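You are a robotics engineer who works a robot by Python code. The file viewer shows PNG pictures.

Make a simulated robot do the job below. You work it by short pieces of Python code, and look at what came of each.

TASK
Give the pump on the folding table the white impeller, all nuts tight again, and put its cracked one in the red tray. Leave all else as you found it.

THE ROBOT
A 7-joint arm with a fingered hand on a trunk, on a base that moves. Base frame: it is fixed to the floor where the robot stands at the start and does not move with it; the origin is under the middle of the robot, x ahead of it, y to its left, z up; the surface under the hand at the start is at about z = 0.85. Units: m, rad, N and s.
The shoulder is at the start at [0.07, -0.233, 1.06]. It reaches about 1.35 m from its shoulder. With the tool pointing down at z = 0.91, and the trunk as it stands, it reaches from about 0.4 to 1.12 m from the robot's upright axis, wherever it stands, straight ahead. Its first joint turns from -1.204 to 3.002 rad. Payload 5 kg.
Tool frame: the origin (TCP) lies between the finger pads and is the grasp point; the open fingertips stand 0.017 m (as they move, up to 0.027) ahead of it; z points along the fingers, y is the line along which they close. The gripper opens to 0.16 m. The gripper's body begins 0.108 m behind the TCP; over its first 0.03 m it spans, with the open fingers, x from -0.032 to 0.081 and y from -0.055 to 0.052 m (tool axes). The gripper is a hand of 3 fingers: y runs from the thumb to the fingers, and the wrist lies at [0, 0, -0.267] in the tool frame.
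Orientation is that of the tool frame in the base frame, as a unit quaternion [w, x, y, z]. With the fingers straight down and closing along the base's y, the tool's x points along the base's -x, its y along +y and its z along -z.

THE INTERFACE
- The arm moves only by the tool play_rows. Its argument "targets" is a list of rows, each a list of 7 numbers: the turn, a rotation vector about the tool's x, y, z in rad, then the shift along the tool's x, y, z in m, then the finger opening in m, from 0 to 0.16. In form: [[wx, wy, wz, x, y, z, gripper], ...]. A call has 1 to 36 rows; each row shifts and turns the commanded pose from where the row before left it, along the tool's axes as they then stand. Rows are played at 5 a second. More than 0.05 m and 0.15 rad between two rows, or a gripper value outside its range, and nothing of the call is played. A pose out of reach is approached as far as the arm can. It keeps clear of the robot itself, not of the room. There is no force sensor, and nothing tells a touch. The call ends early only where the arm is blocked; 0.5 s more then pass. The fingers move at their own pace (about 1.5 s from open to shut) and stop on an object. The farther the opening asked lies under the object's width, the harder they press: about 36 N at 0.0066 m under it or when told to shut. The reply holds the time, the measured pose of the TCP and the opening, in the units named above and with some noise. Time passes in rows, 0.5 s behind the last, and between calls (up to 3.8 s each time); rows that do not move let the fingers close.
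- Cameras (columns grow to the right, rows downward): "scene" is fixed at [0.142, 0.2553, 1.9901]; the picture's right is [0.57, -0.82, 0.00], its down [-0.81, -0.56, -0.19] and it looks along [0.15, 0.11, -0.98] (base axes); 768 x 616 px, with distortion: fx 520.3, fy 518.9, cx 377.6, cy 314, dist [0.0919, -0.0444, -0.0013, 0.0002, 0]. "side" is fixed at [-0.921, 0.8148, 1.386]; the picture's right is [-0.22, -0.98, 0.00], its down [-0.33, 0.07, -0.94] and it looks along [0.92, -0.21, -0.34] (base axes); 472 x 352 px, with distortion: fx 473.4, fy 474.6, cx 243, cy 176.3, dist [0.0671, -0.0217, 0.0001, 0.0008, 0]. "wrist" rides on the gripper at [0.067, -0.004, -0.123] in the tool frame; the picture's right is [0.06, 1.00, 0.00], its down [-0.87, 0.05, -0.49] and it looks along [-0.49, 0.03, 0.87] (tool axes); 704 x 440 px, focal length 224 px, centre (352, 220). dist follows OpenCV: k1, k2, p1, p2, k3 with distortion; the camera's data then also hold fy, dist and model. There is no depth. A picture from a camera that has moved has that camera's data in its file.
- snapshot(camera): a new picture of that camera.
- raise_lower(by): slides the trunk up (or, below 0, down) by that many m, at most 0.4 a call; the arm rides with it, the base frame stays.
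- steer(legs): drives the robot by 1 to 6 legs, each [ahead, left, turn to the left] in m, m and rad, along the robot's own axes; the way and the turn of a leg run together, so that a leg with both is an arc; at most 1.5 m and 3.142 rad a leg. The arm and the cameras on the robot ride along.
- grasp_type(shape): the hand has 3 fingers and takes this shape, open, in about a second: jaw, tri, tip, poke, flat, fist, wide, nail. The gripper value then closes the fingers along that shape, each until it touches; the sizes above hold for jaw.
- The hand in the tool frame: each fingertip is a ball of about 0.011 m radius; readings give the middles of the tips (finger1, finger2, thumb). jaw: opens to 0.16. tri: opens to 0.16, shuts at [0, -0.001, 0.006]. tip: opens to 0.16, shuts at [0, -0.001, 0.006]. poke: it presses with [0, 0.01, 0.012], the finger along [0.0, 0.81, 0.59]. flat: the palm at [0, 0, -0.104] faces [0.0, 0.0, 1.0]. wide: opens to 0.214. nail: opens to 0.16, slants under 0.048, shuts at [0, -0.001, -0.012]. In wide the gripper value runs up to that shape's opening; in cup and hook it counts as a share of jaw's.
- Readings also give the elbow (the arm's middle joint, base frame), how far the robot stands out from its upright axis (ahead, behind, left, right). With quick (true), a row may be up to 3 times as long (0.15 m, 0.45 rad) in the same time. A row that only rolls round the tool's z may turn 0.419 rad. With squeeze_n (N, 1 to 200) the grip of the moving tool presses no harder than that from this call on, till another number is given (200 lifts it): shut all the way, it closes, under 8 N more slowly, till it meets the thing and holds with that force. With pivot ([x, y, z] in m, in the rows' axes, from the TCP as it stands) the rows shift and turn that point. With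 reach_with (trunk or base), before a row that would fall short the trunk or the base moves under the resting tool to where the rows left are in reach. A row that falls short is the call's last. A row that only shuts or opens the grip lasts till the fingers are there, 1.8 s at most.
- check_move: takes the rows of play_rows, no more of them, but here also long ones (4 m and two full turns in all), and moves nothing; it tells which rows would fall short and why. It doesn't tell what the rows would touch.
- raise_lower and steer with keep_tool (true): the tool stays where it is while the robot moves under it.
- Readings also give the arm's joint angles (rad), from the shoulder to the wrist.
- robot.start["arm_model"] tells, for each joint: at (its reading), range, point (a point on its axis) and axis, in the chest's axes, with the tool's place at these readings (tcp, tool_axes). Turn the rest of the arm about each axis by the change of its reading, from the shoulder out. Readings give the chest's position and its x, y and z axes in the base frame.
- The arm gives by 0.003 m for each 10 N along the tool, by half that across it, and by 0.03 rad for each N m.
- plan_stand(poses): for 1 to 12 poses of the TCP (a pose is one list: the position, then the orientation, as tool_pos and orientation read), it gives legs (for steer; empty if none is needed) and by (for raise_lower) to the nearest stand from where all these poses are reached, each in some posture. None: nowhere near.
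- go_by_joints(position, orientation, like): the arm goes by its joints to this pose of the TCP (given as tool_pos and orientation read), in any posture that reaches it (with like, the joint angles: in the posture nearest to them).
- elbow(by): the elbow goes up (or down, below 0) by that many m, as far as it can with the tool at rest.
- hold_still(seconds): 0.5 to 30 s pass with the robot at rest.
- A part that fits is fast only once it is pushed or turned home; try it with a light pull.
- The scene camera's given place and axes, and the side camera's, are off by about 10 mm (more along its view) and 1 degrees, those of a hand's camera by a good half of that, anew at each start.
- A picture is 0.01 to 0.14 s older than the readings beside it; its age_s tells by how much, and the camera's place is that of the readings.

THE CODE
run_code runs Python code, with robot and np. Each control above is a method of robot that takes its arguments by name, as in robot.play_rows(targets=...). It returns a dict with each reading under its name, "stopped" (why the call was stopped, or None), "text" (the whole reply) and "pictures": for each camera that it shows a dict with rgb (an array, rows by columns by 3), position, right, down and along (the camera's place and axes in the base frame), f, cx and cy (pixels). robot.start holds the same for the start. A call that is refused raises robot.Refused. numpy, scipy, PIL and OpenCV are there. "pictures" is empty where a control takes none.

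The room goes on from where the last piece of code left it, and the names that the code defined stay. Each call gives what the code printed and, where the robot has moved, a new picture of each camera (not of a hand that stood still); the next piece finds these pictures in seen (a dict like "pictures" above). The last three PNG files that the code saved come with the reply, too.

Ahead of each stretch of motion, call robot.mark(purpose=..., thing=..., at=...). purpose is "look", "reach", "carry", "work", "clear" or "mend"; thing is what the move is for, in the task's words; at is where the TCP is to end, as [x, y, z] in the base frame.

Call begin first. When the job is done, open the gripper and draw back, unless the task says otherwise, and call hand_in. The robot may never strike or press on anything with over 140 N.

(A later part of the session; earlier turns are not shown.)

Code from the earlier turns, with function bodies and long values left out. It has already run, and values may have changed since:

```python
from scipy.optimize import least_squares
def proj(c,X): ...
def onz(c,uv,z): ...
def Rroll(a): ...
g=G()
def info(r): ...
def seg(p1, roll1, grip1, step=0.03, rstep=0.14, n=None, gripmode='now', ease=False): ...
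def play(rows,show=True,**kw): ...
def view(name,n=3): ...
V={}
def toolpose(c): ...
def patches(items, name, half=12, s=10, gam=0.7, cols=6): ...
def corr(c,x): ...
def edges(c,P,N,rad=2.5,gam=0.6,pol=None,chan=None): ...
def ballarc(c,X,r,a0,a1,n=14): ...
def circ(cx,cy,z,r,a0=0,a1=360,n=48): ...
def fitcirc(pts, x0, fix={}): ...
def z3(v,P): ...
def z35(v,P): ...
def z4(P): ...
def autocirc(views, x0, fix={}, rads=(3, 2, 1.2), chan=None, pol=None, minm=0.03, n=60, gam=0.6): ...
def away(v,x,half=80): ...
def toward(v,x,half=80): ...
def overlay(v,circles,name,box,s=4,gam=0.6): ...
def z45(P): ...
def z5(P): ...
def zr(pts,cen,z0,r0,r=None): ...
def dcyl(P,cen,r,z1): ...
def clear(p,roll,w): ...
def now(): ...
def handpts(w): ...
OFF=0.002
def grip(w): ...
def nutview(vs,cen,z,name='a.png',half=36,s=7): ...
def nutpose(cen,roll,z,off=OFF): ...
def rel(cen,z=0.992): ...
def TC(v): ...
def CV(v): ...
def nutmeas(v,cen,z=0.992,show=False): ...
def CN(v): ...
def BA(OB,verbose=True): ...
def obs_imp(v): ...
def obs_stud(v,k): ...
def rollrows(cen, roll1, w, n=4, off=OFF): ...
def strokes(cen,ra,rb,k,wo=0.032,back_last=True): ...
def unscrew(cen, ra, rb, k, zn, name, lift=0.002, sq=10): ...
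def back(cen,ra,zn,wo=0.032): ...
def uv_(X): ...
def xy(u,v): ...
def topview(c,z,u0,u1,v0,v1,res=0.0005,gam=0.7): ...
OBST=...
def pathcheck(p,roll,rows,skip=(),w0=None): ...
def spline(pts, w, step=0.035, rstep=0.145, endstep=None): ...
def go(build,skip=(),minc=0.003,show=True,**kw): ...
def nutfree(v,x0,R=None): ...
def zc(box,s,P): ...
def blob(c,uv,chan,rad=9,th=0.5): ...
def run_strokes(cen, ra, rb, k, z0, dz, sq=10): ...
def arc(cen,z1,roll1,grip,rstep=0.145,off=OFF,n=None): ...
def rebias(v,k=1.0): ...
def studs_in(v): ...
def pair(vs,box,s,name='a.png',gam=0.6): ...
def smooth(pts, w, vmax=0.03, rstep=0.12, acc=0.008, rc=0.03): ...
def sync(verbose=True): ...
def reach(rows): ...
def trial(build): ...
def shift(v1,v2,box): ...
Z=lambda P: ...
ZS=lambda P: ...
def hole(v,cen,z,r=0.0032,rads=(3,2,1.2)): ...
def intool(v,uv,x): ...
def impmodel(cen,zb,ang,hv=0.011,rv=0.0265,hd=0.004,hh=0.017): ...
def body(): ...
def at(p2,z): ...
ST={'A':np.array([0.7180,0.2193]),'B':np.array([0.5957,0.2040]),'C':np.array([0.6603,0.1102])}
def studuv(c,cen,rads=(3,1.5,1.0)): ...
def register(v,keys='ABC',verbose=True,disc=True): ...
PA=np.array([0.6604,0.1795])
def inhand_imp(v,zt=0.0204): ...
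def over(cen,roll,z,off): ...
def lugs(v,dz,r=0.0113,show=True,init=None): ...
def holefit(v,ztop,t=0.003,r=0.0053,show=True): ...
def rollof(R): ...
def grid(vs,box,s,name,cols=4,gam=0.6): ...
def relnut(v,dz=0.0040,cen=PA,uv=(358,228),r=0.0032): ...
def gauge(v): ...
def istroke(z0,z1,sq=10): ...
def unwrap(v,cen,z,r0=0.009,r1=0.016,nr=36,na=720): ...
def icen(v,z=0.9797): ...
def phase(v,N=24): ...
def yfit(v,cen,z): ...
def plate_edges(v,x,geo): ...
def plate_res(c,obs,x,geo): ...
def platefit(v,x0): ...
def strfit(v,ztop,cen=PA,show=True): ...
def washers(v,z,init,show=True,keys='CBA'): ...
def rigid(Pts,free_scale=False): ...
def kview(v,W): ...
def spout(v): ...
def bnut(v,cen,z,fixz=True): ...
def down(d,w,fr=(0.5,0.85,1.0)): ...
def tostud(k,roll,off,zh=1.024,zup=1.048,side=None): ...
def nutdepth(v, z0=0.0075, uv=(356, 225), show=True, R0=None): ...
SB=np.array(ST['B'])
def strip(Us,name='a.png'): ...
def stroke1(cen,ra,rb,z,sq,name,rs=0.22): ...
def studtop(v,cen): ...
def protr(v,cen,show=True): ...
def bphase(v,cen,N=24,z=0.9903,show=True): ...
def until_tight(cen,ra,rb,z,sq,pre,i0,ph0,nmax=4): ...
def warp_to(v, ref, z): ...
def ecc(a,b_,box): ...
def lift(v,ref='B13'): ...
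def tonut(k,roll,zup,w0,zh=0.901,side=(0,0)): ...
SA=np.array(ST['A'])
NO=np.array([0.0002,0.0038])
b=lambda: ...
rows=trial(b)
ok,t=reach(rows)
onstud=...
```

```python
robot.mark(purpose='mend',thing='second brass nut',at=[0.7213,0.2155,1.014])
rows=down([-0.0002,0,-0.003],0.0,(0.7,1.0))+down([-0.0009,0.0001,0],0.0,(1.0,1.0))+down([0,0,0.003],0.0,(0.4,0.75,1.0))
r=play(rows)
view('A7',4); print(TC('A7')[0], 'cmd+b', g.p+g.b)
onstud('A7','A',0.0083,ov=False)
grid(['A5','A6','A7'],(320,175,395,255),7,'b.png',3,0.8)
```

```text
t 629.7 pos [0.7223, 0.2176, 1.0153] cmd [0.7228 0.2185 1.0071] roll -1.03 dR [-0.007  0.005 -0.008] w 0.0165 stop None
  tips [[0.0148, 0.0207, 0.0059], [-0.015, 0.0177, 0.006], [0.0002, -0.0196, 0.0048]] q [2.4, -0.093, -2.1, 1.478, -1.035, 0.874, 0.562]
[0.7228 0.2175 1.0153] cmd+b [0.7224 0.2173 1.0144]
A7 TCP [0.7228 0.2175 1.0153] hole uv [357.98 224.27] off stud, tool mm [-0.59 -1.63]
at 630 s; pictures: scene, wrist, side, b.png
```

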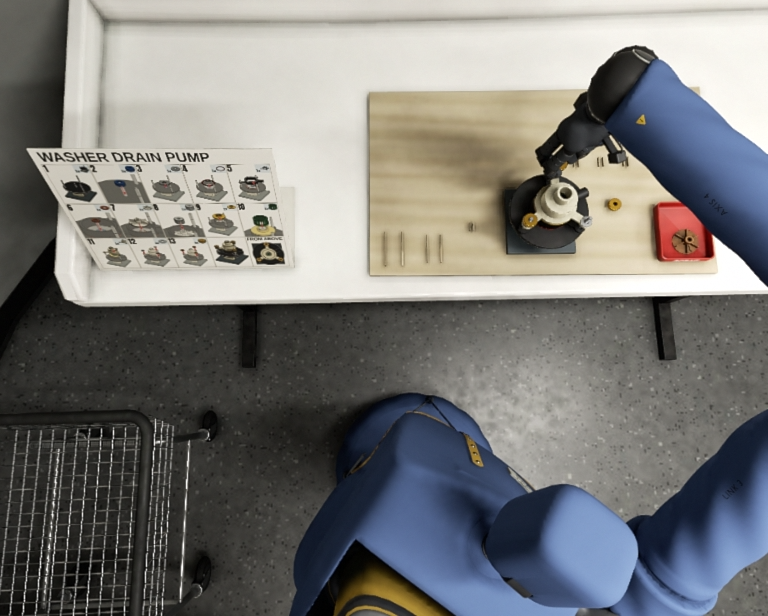

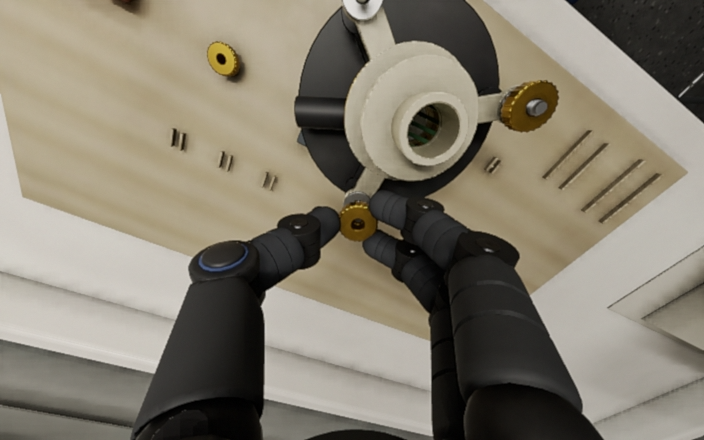

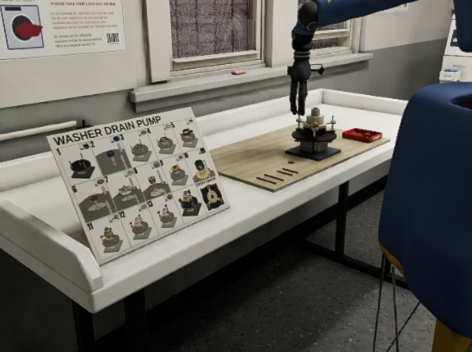

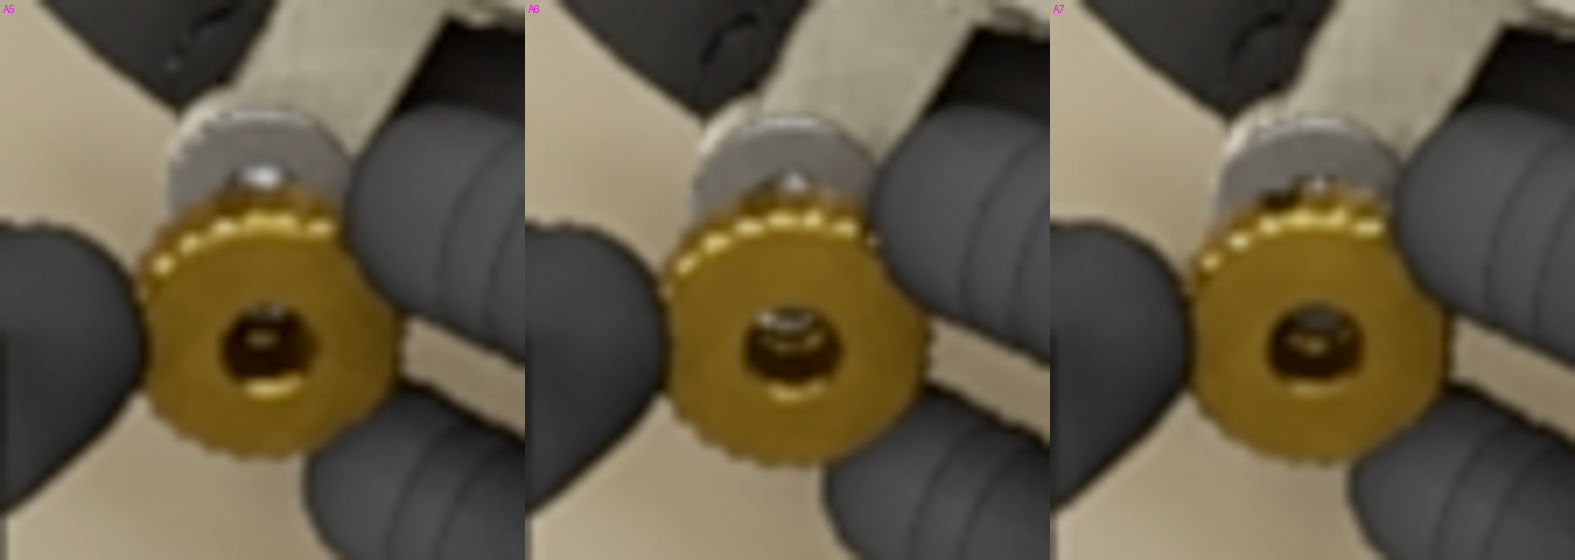

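```python
robot.mark(purpose='carry',thing='second brass nut',at=[0.7226,0.2172,1.0013])
r=play(down([0,-0.0002,0.006],0.0,(0.25,0.5,0.75,1.0)))
view('A8',4); print(TC('A8')[0], 'cmd+b', g.p+g.b)
onstud('A8','A',0.0083,ov=False)
grid(['A6','A7','A8'],(320,175,395,255),7,'b.png',3,0.8)
```

```text
t 630.7 pos [0.7225, 0.2171, 1.0102] cmd [0.723  0.2184 1.0011] roll -1.03 dR [-0.007  0.005 -0.008] w 0.0166 stop None
  tips [[0.0148, 0.0207, 0.0059], [-0.015, 0.0177, 0.006], [0.0002, -0.0196, 0.0048]] q [2.393, -0.093, -2.1, 1.48, -1.033, 0.866, 0.565]
[0.7228 0.2172 1.0096] cmd+b [0.7226 0.2171 1.0084]
A8 TCP [0.7228 0.2172 1.0096] hole uv [358.15 224.06] off stud, tool mm [-0.18 -1.69]
at 631 s; pictures: scene, wrist, side, b.png
```

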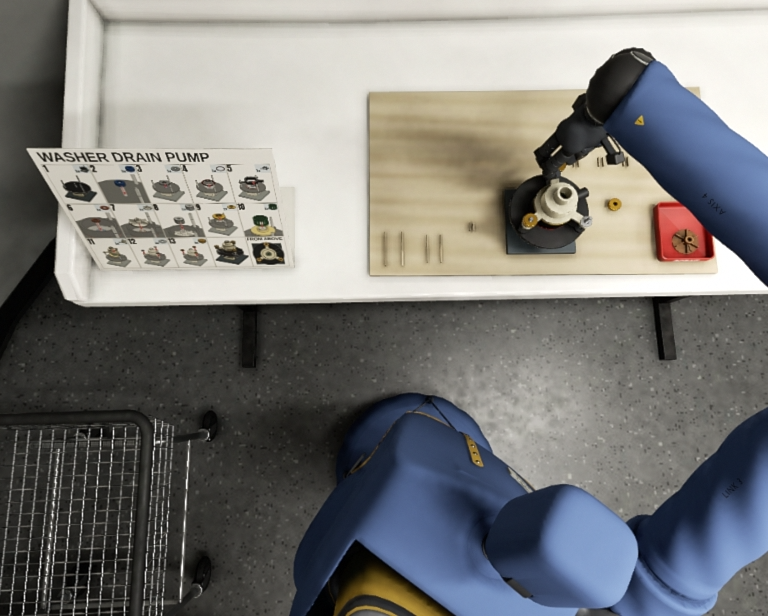

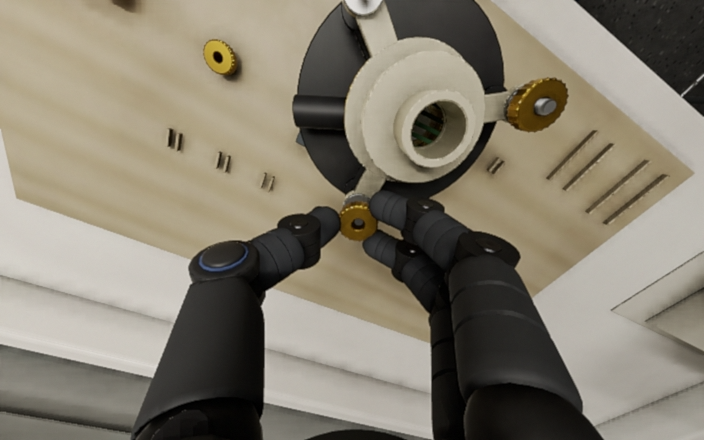

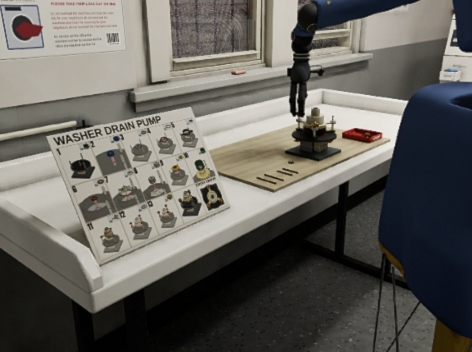

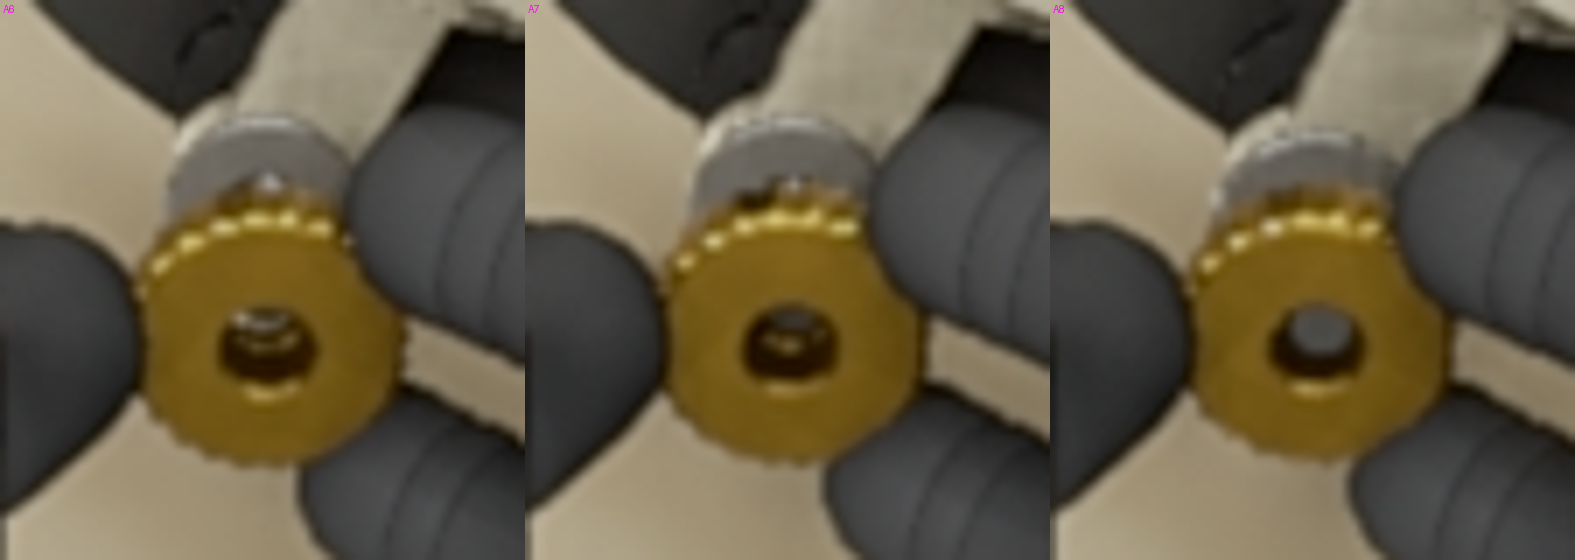

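```python
r=play(down([0,0,0.0088],0.0,(0.3,0.6,0.85,1.0)))
view('A9',4); print(TC('A9')[0], 'cmd+b', g.p+g.b)
try: protr('A9',SA)
except Exception as e: print(e)
grid(['A7','A8','A9'],(320,175,395,255),7,'b.png',3,0.8)
print([k for k in V if k[0] in 'aB'])
```

```text
t 631.7 pos [0.7215, 0.2178, 1.0012] cmd [0.723  0.2184 0.9923] roll -1.03 dR [-0.004  0.002 -0.006] w 0.0166 stop None
  tips [[0.0148, 0.0207, 0.0059], [-0.0154, 0.0186, 0.0059], [0.0004, -0.0194, 0.0054]] q [2.386, -0.093, -2.105, 1.492, -1.018, 0.853, 0.579]
[0.7218 0.2174 1.0006] cmd+b [0.7226 0.2171 0.9996]
A9 roll -1.02 stud out mm 5.39 0.14 0.05 stud in tool [ 0.6  3.9 10.1]
['a0', 'a1', 'a2', 'a3', 'a4', 'a5', 'a6', 'a7', 'B0', 'B1', 'B2', 'B3', 'B4', 'B5', 'B6', 'B7', 'B8', 'B9', 'B10', 'B11', 'B12', 'B13', 'B14', 'B15', 'B16', 'B17', 'B18', 'B19', 'B20', 'B21']
at 632 s; pictures: scene, wrist, side, b.png
```

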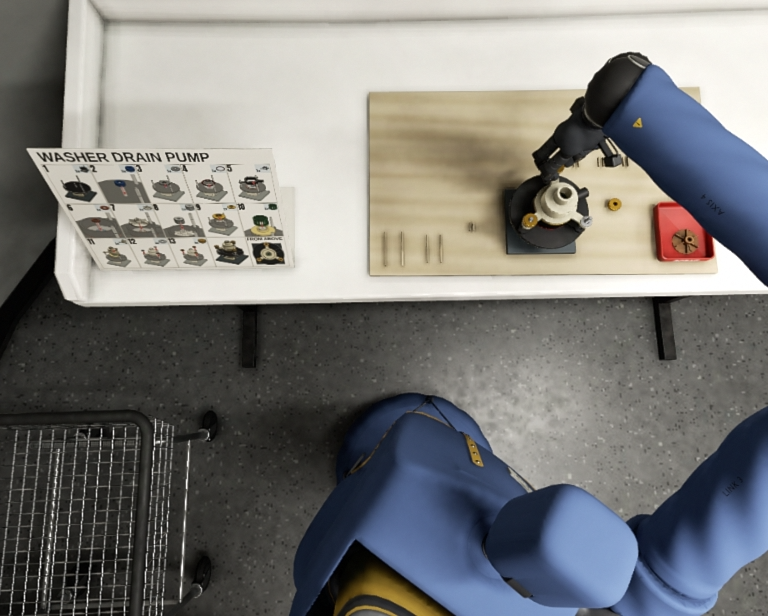

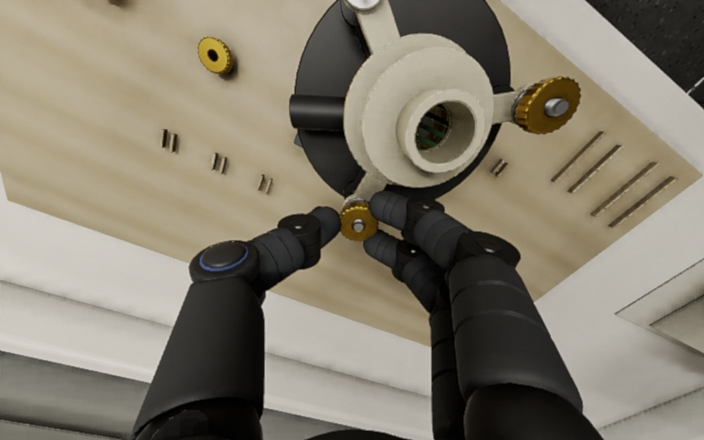

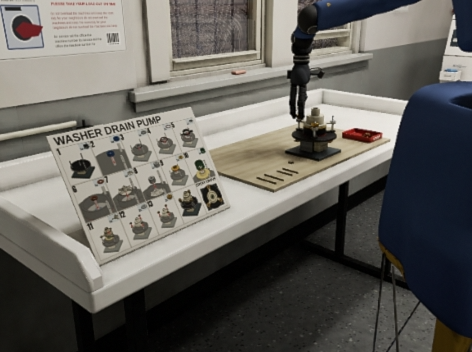

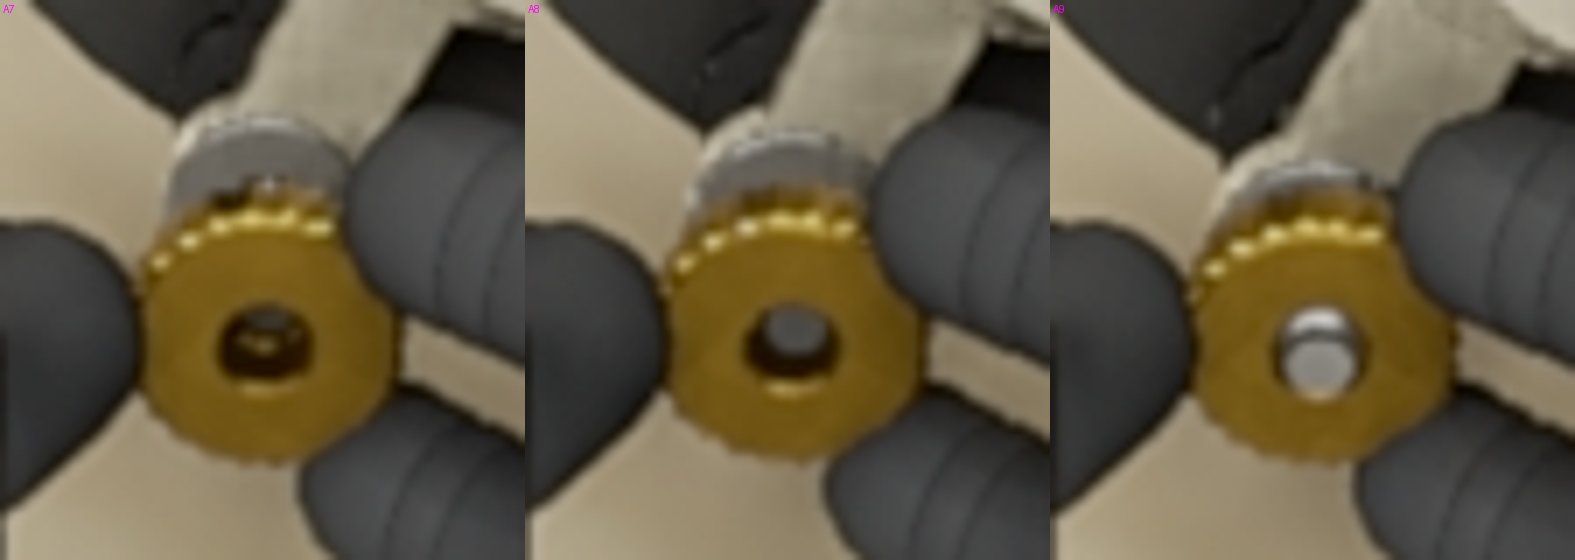

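```python
for k in ['a0','a1','a2','a3','a4','a5','a6']:
    try: protr(k,SA); 
    except Exception as e: print(k,e)
for k in ['B8','B9','B10','B11','B12','B13','B14']:
    try: protr(k,SB); print(TC(k)[0])
    except Exception as e: print(k,e)
print(SA,OFF)
print([ (l['tool_pos'][2]) for l in g.log[-3:]])
```

```text
a0 roll 0.27 stud out mm 7.49 0.12 0.43 stud in tool [-0.9  5.1 26.9]
a1 roll 0.25 stud out mm 7.02 0.08 0.42 stud in tool [1.2 2.4 3.1]
a2 roll -1.03 stud out mm 8.49 0.08 0.1 stud in tool [0.9 3.  4. ]
a3 roll 0.25 stud out mm 5.64 0.12 0.55 stud in tool [0.5 1.2 4.7]
a4 roll 0.26 stud out mm 3.31 0.1 0.53 stud in tool [-0.3  1.6  8. ]
a5 roll -1.03 stud out mm -1.1 0.28 0.17 stud in tool [-0.5  1.7 12.9]
a6 index 806 is out of bounds for axis 0 with size 440
B8 attempt to get argmax of an empty sequence
B9 attempt to get argmax of an empty sequence
B10 roll -0.49 stud out mm 5.45 0.21 0.32 stud in tool [-0.2  2.1  8.8]
[0.5966 0.2024 0.9993]
B11 roll -0.5 stud out mm 5.19 0.11 0.21 stud in tool [-1.1  2.2  5.2]
[0.5952 0.202  0.9957]
B12 roll -0.5 stud out mm 5.5 0.05 0.15 stud in tool [-0.9  1.3  5.4]
[0.5945 0.2016 0.9959]
B13 roll -0.5 stud out mm 7.61 0.09 0.25 stud in tool [-0.6  1.7  5. ]
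[0.5959 0.202  0.9955]
B14 roll -0.49 stud out mm 7.9 0.1 0.15 stud in tool [0.4 2.4 2.2]
[0.5962 0.202  0.9927]
[0.7179 0.2194] 0.002
[1.0153, 1.0102, 1.0012]
at 632 s; pictures: none, as the robot has not moved
```

```python
robot.mark(purpose='work',thing='second brass nut',at=[*SA,0.9965])
g.b=np.array([-0.0009,-0.0010,0.0080])
print(g.p+g.b+g.R@[0,0.0039,0], nutpose(SA,-1.03,1.0,0.0039), g.p)
def b():
    return arc(SA,g.p[2]+g.b[2]-0.0005,0.25,0.0,rstep=0.22,off=0.0037)+back(SA,-1.03,0.9965)
r=go(b,skip=('A','lugA','nA'),minc=0.002,quick=True,squeeze_n=10)
view('A10',4); protr('A10',SA); U,ph=bphase('A10',SA); print(TC('A10')[0], g.p+g.b)
grid(['a2','A9','A10'],(320,175,395,255),7,'b.png',3,0.8)
```

```text
[0.7188 0.2194 1.0003] [0.7221 0.2184 0.992 ] [0.723  0.2184 0.9923]
rows 11 clearance (np.float64(0.0039), 'dome', 6)
t 635.2 pos [0.7207, 0.2175, 0.9949] cmd [0.7205 0.2194 0.9885] roll -1.03 dR [-0.003  0.005 -0.006] w 0.0326 stop None
  tips [[0.0152, 0.0257, 0.0065], [-0.0154, 0.0267, 0.0061], [-0.0003, -0.0278, 0.0047]] q [2.419, -0.106, -2.159, 1.513, -0.92, 0.878, 0.635]
A10 roll -1.02 stud out mm 5.06 0.08 0.1 stud in tool [-0.3  2.3  4.4]
A10 roll -1.024 phase world 0.119 tool 0.096 amp 2.2
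[0.7212 0.2174 0.9949] [0.7196 0.2184 0.9965]
at 635 s; pictures: scene, wrist, side, b.png
```

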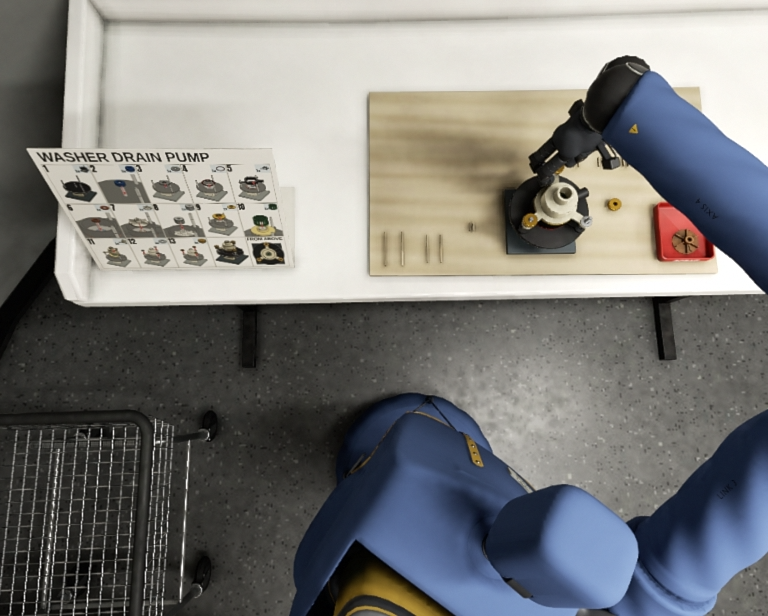

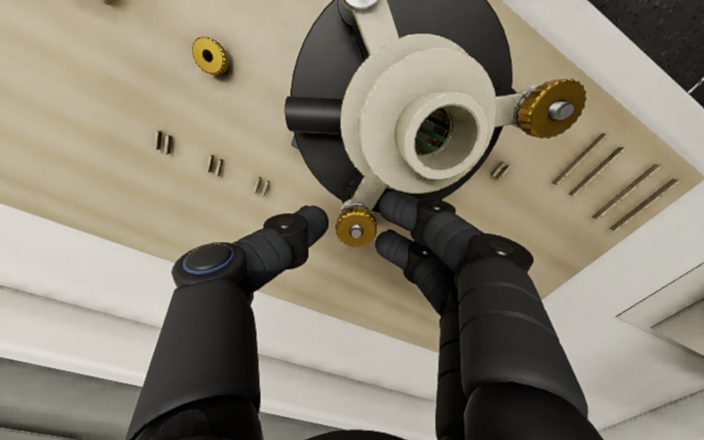

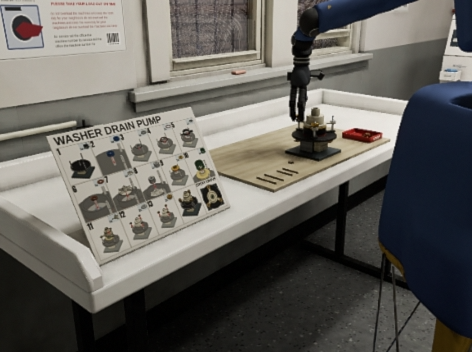

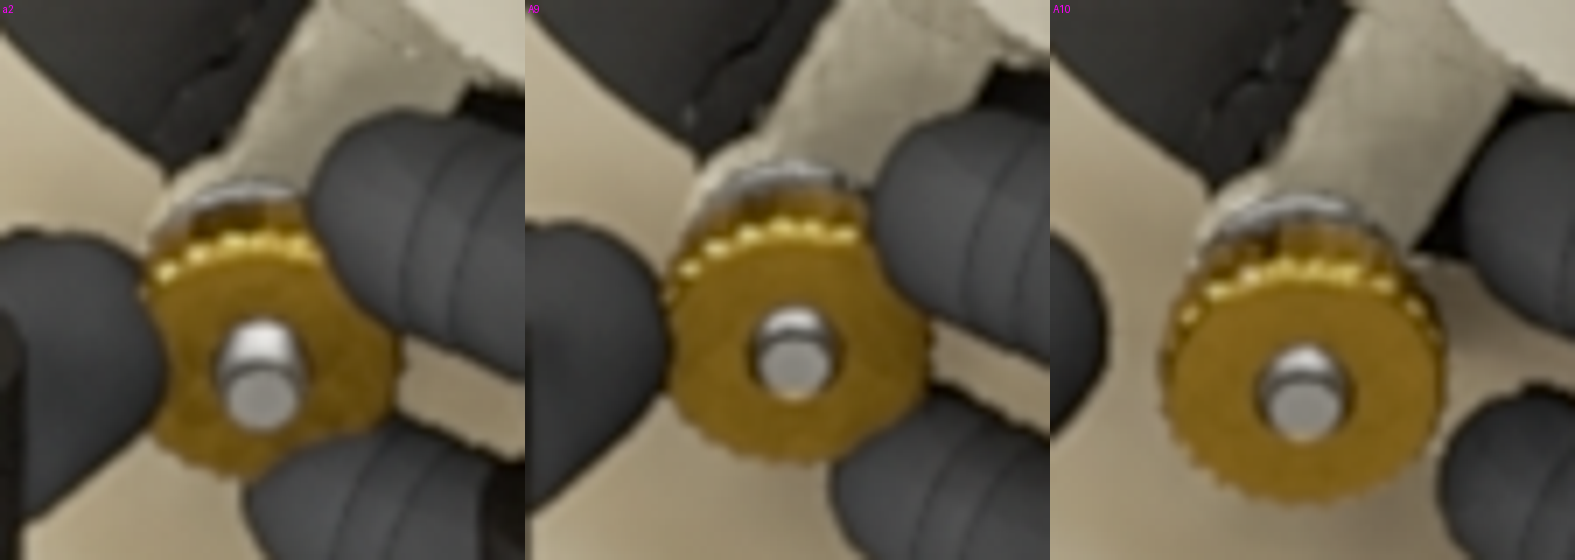

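```python
g.b[2]=0.0066
r=run_strokes(SA,-1.03,0.25,3,0.9953,-0.00015,sq=10); info(r)
view('A11',4); protr('A11',SA); U,ph=bphase('A11',SA); print(TC('A11')[0], g.p+g.b)
grid(['a2','A10','A11'],(320,175,395,255),7,'b.png',3,0.8)
```

```text
t 646.1 pos [0.72, 0.2186, 0.996] cmd [0.7205 0.2194 0.9882] roll -1.03 dR [-0.002 -0.004 -0.005] w 0.0322 stop None
  tips [[0.0148, 0.0265, 0.0059], [-0.0154, 0.0267, 0.0061], [-0.0003, -0.0278, 0.0047]] q [2.409, -0.101, -2.136, 1.513, -0.951, 0.859, 0.623]
A11 roll -1.02 stud out mm 5.81 0.09 0.08 stud in tool [0.3 1.2 5.7]
A11 roll -1.025 phase world 0.157 tool 0.135 amp 2.9
[0.7201 0.2192 0.9962] [0.7196 0.2184 0.9949]
at 646 s; pictures: scene, wrist, side, b.png
```

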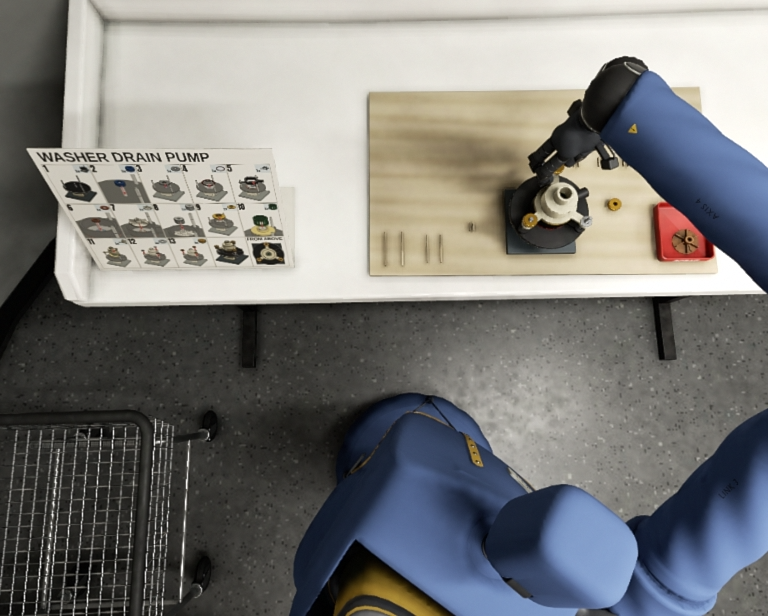

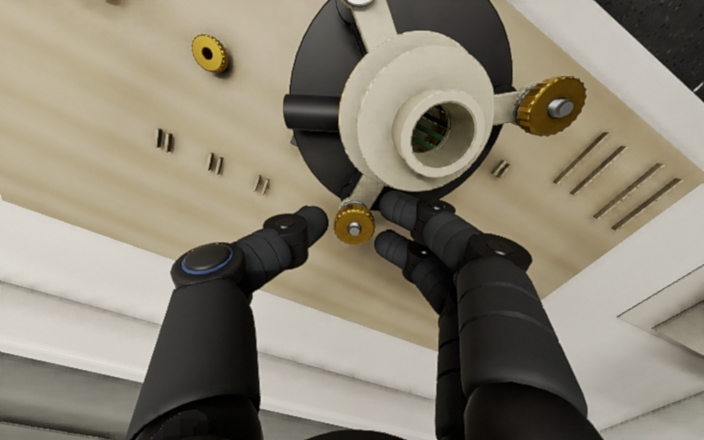

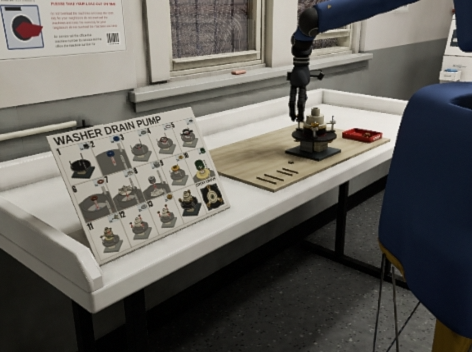

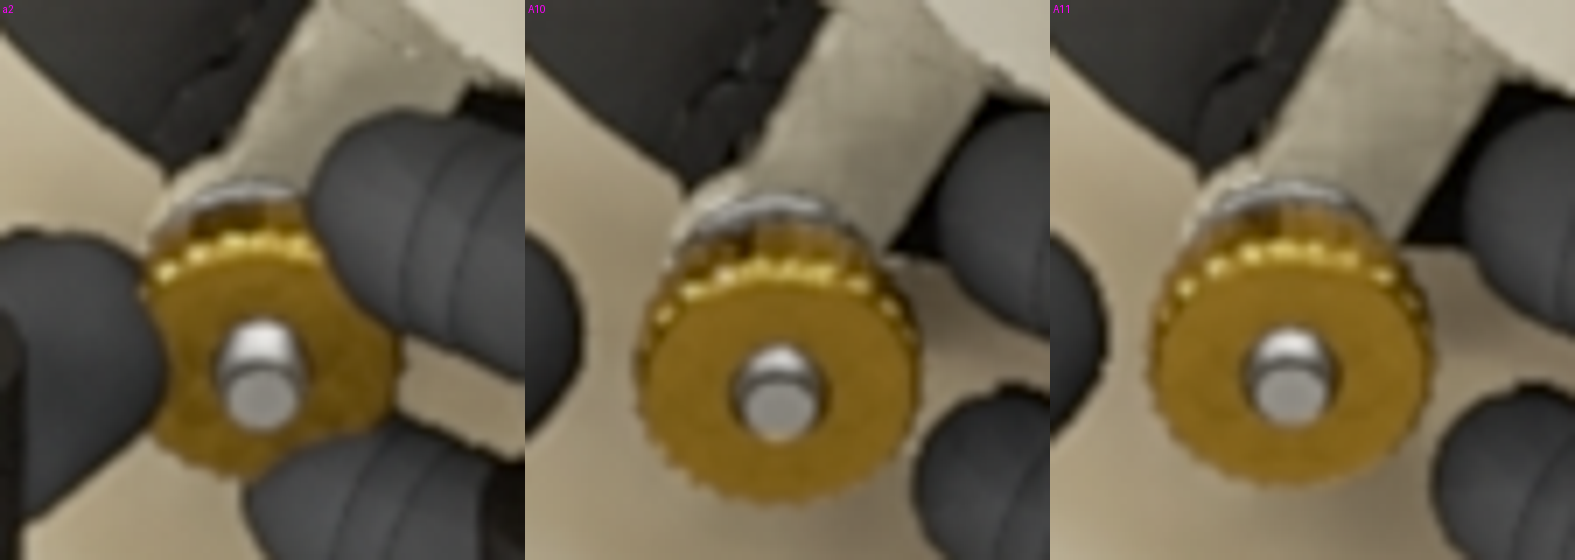

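```python
g.b=g.b+[0,0.0006,0.0012]
r=run_strokes(SA,-1.03,0.25,9,0.9951,-0.00017,sq=10); info(r)
view('A12',4); protr('A12',SA); U,ph=bphase('A12',SA); print(TC('A12')[0], g.p+g.b)
grid(['a2','A11','A12'],(320,175,395,255),7,'b.png',3,0.8)
```

```text
t 677.3 pos [0.7201, 0.2177, 0.9941] cmd [0.7205 0.2188 0.9858] roll -1.03 dR [-0.003  0.005 -0.006] w 0.0319 stop None
  tips [[0.0162, 0.0267, 0.0069], [-0.0153, 0.0265, 0.0059], [-0.0003, -0.0278, 0.0047]] q [2.409, -0.103, -2.142, 1.511, -0.948, 0.867, 0.62]
A12 roll -1.02 stud out mm 8.01 0.05 0.09 stud in tool [-1.1  1.4  4.5]
A12 roll -1.024 phase world 0.1 tool 0.076 amp 7.9
[0.7195 0.2178 0.995 ] [0.7196 0.2184 0.9936]
at 677 s; pictures: scene, wrist, side, b.png
```

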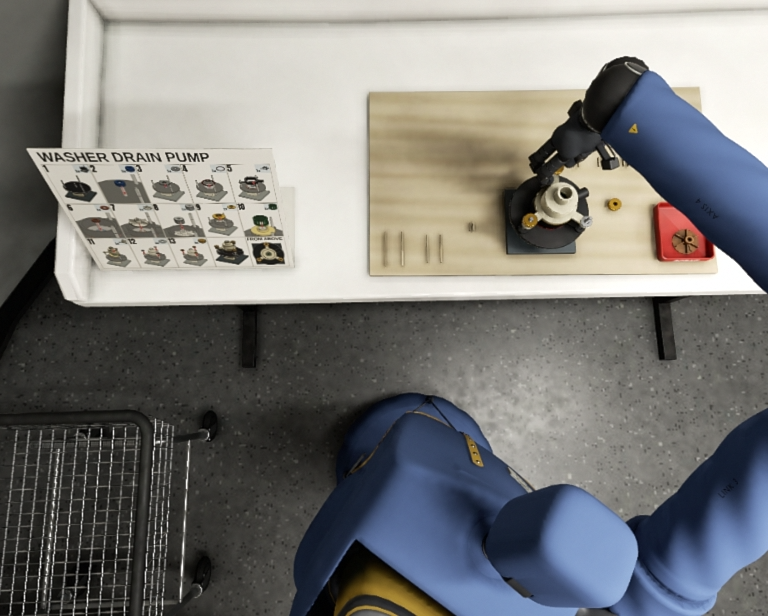

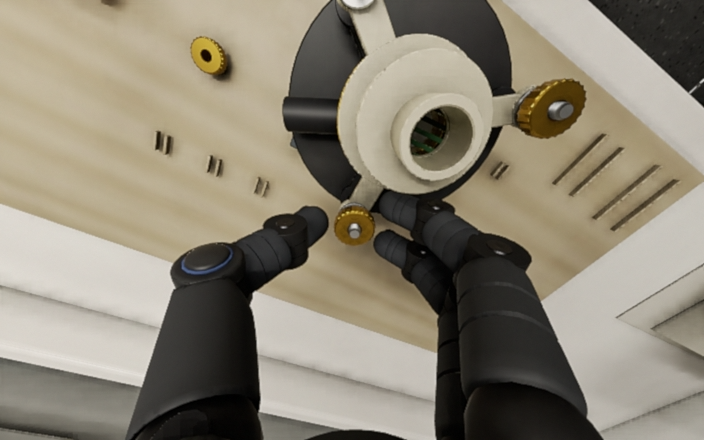

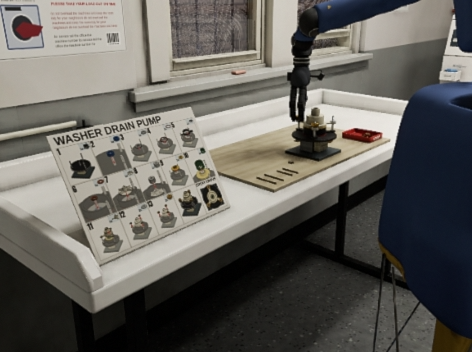

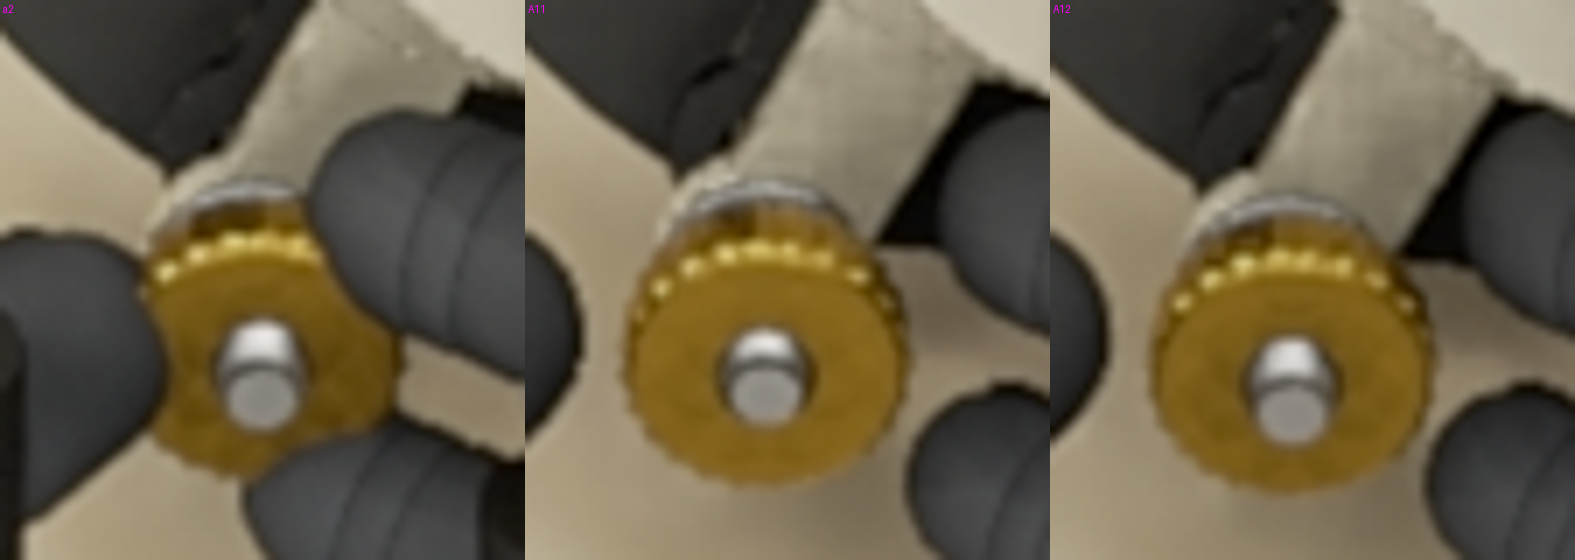

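```python
g.b[2]=0.0086
r=run_strokes(SA,-1.03,0.25,2,0.9937,-0.0001,sq=10); info(r)
view('A13',4); protr('A13',SA); U,ph=bphase('A13',SA); print(TC('A13')[0], g.p+g.b)
grid(['a2','A12','A13'],(320,175,395,255),7,'b.png',3,0.8)
grid(['a2','A12','A13'],(270,0,620,260),2,'a.png',2,0.8)
```

```text
t 684.3 pos [0.7188, 0.2184, 0.9949] cmd [0.7205 0.2188 0.9849] roll -1.03 dR [-0.002 -0.001 -0.003] w 0.0322 stop None
  tips [[0.0151, 0.0265, 0.0057], [-0.0148, 0.0265, 0.0065], [-0.0003, -0.0278, 0.0047]] q [2.41, -0.099, -2.142, 1.517, -0.939, 0.862, 0.628]
A13 roll -1.03 stud out mm 8.03 0.13 0.07 stud in tool [-0.6  0.8  3.4]
A13 roll -1.026 phase world 0.244 tool 0.222 amp 7.7
[0.7186 0.2178 0.9939] [0.7196 0.2184 0.9935]
at 684 s; pictures: scene, wrist, side, b.png, a.png
```

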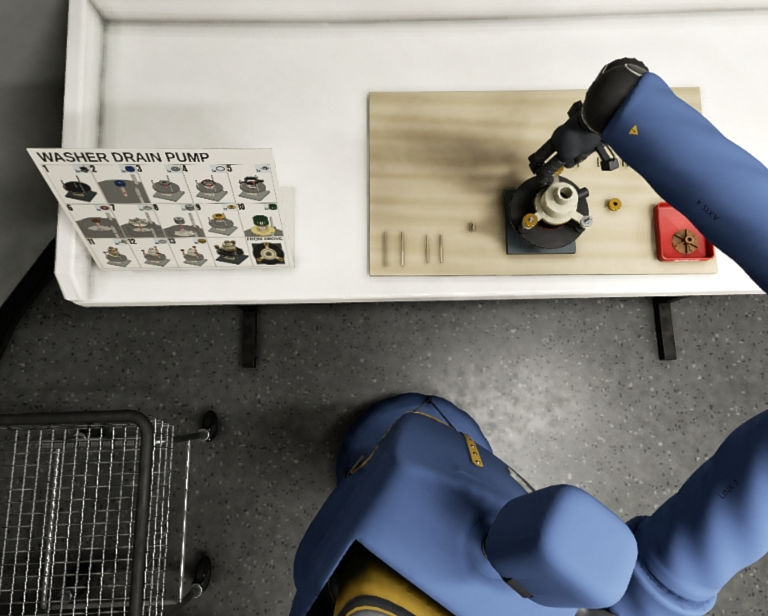

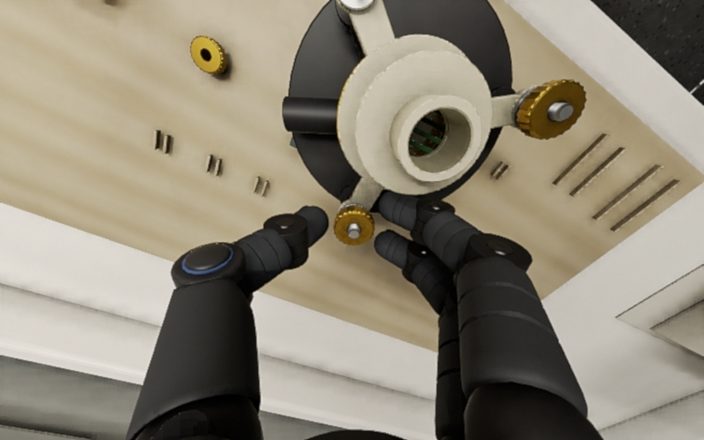

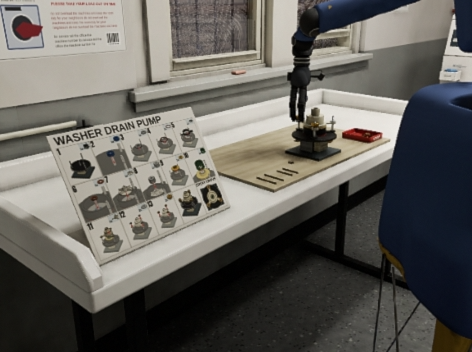

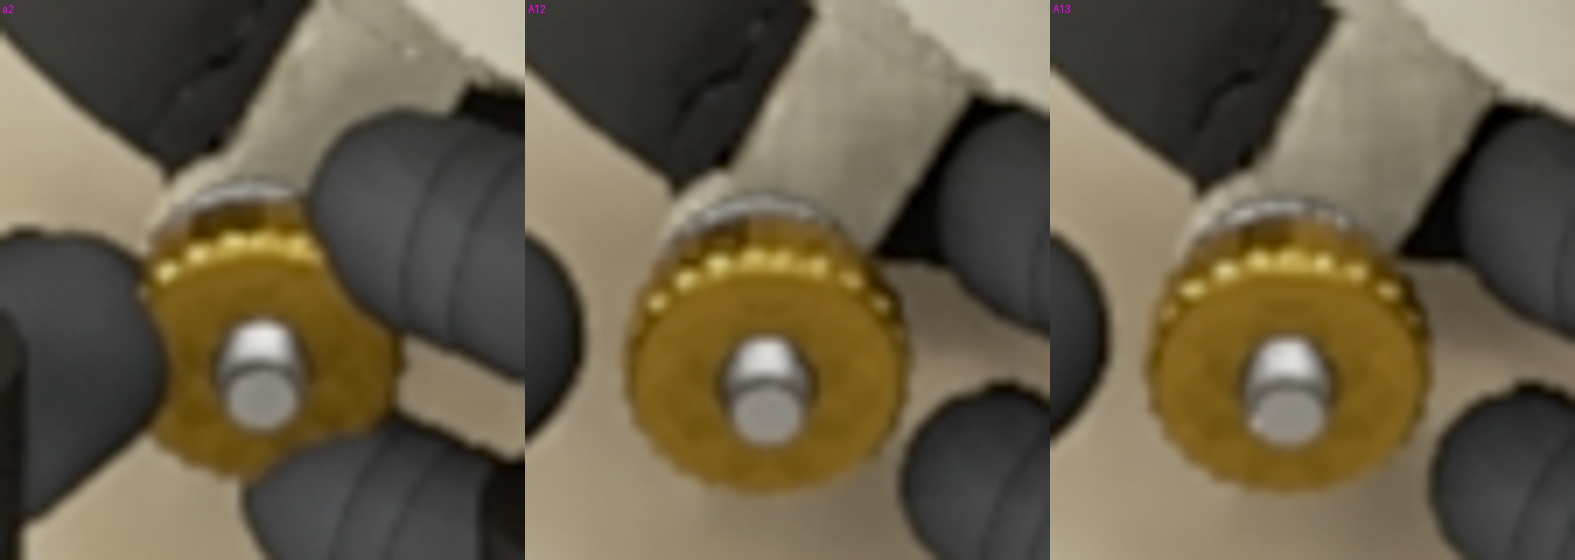

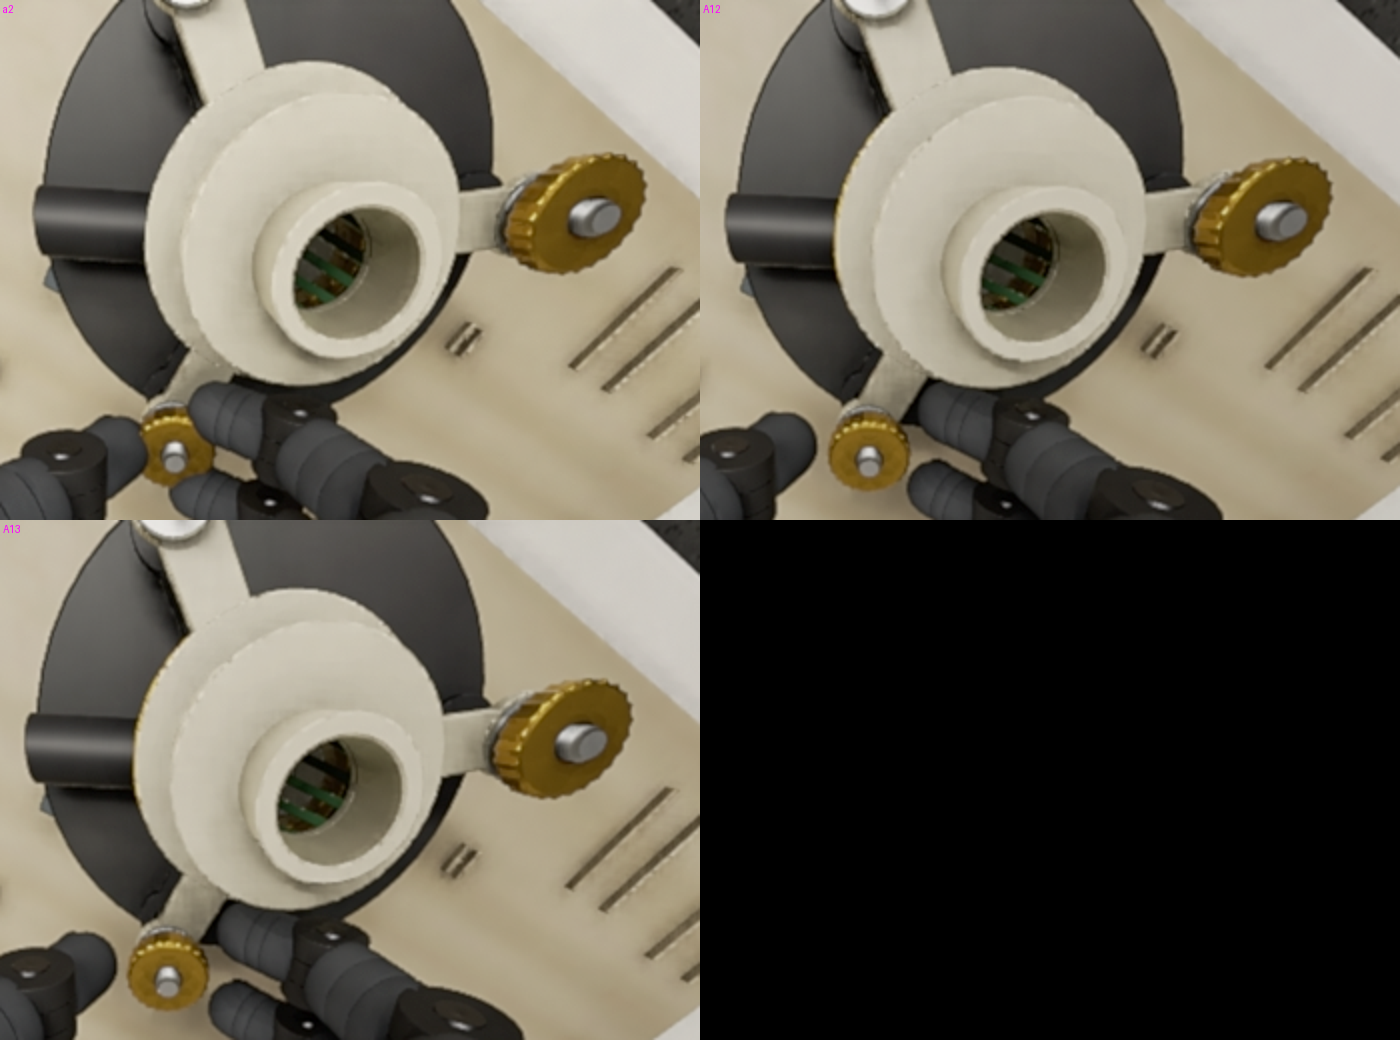

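```python
def covertilt(v,keys=('A','B'),show=True):
    V[v].pop('shift',None); c=CV(v); U={}
    for k in keys:
        if k=='A' : 
            _,_,st_,e1,_=studtop(v,ST[k]); U[k]=proj(c,st_[:3])[0]
        else:
            uv,e,n=studuv(c,ST[k]); U[k]=uv
    def f(s):
        d=dict(c,position=c['position']+s); return np.r_[np.concatenate([(proj(d,[*ST[k],0.9975])[0]-U[k])/0.25 for k in U]),s/0.002]
    s=least_squares(f,np.zeros(3),x_scale=0.001); d=dict(c,position=c['position']+s.x)
    a=np.degrees(np.arctan2(PA[1]-d['position'][1],PA[0]-d['position'][0]))
    x,e,n=autocirc([(d,a-100,a+100)],[*PA,1.031,0.0115],fix={2:1.031},pol=1,rads=(6,3,1.5),n=90,minm=0.02)
    y,e2,n2=autocirc([(d,0,360)],[*PA,0.978,0.0435],fix={2:0.978},pol=-1,rads=(5,3,1.5),n=120,minm=0.15)
    print(v,'shift',(s.x*1000).round(1),'spout',((x[:2]-PA)*1000).round(2),(x[3]*1000).round(2),e,n,'flange',((y[:2]-PA)*1000).round(2),(y[3]*1000).round(1),e2,n2)
    return d,x,y
for v in ['a2','A9','A10','A11','A12','A13']:
    try: d,x,y=covertilt(v)
    except Exception as e: print(v,e)
V['tmp']=V['A13']
overlay('A13',[x,y],'a.png',(320,20,520,220),5,0.8)
```

```text
a2 shift [-1.5 -0.6 -0.1] spout [ 0.87 -0.79] 11.41 0.05 50 flange [-1.68  0.96] 43.7 0.37 48
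A9 shift [-0.4  0.5  0.3] spout [-0.21 -0.99] 11.48 0.04 50 flange [-1.16  0.2 ] 43.0 0.46 47
A10 shift [-1.6  0.2  0.5] spout [-0.18 -1.02] 11.49 0.09 50 flange [-1.69  0.56] 43.5 0.41 44
A11 shift [-1.  -0.  -0.1] spout [-0.22 -0.99] 11.51 0.04 50 flange [-1.66  0.37] 43.5 0.37 47
A12 shift [-0.8  0.3 -0.5] spout [ 0.76 -1.41] 11.43 0.04 50 flange [-0.78  0.42] 43.5 0.43 43
A13 shift [-0.5  0.3  0.7] spout [ 0.83 -1.24] 11.41 0.05 48 flange [-1.17 -0.33] 43.3 0.41 45
at 684 s; pictures: a.png
```

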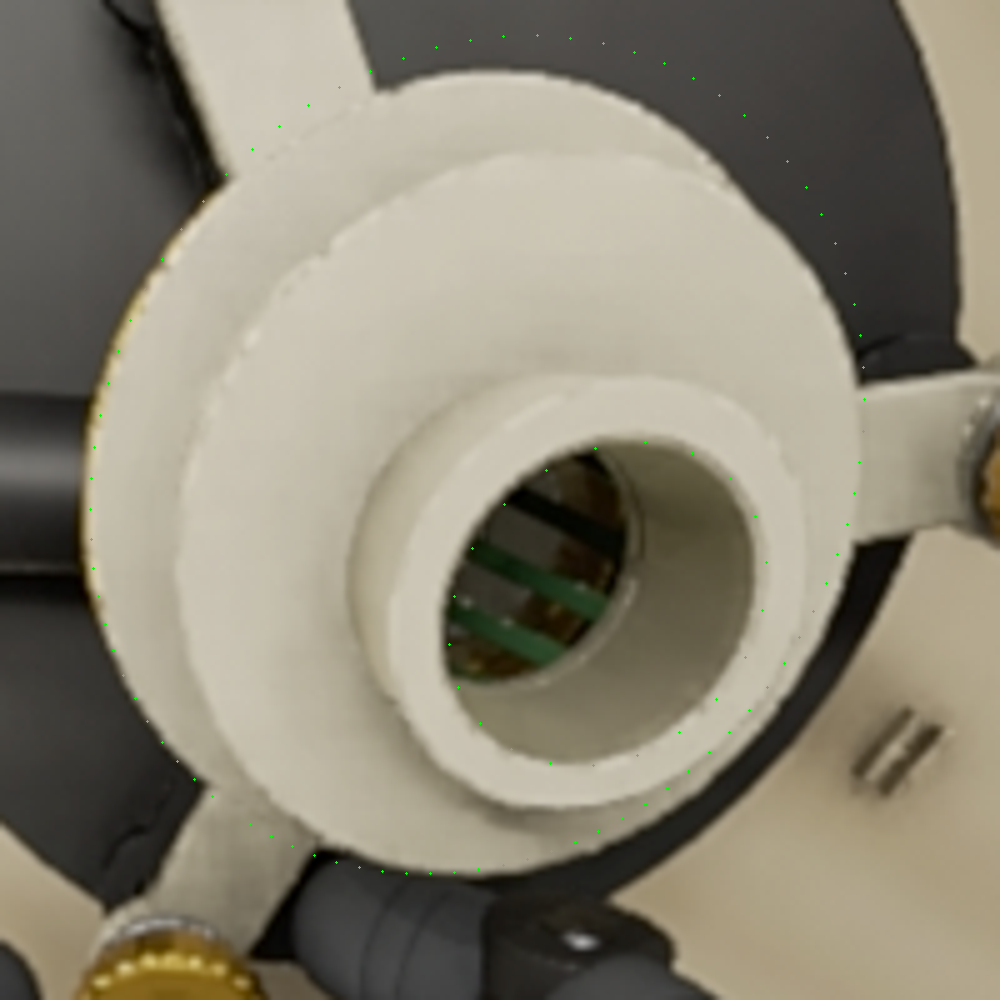

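```python
grid(['a2','A9','A10','A11','A12','A13'],(325,0,395,150),4,'a.png',6,0.8)
for v in ['a2','A9','A10','A11','A12','A13']: print(v,TC(v)[0], rollof(TC(v)[1]))
```

```text
a2 [0.7225 0.2195 0.9945] -1.0332214211210442
A9 [0.7218 0.2174 1.0006] -1.0239786554893935
A10 [0.7212 0.2174 0.9949] -1.024058474158123
A11 [0.7201 0.2192 0.9962] -1.0247420804749425
A12 [0.7195 0.2178 0.995 ] -1.0240237720539114
A13 [0.7186 0.2178 0.9939] -1.0258847561533848
at 684 s; pictures: a.png
```

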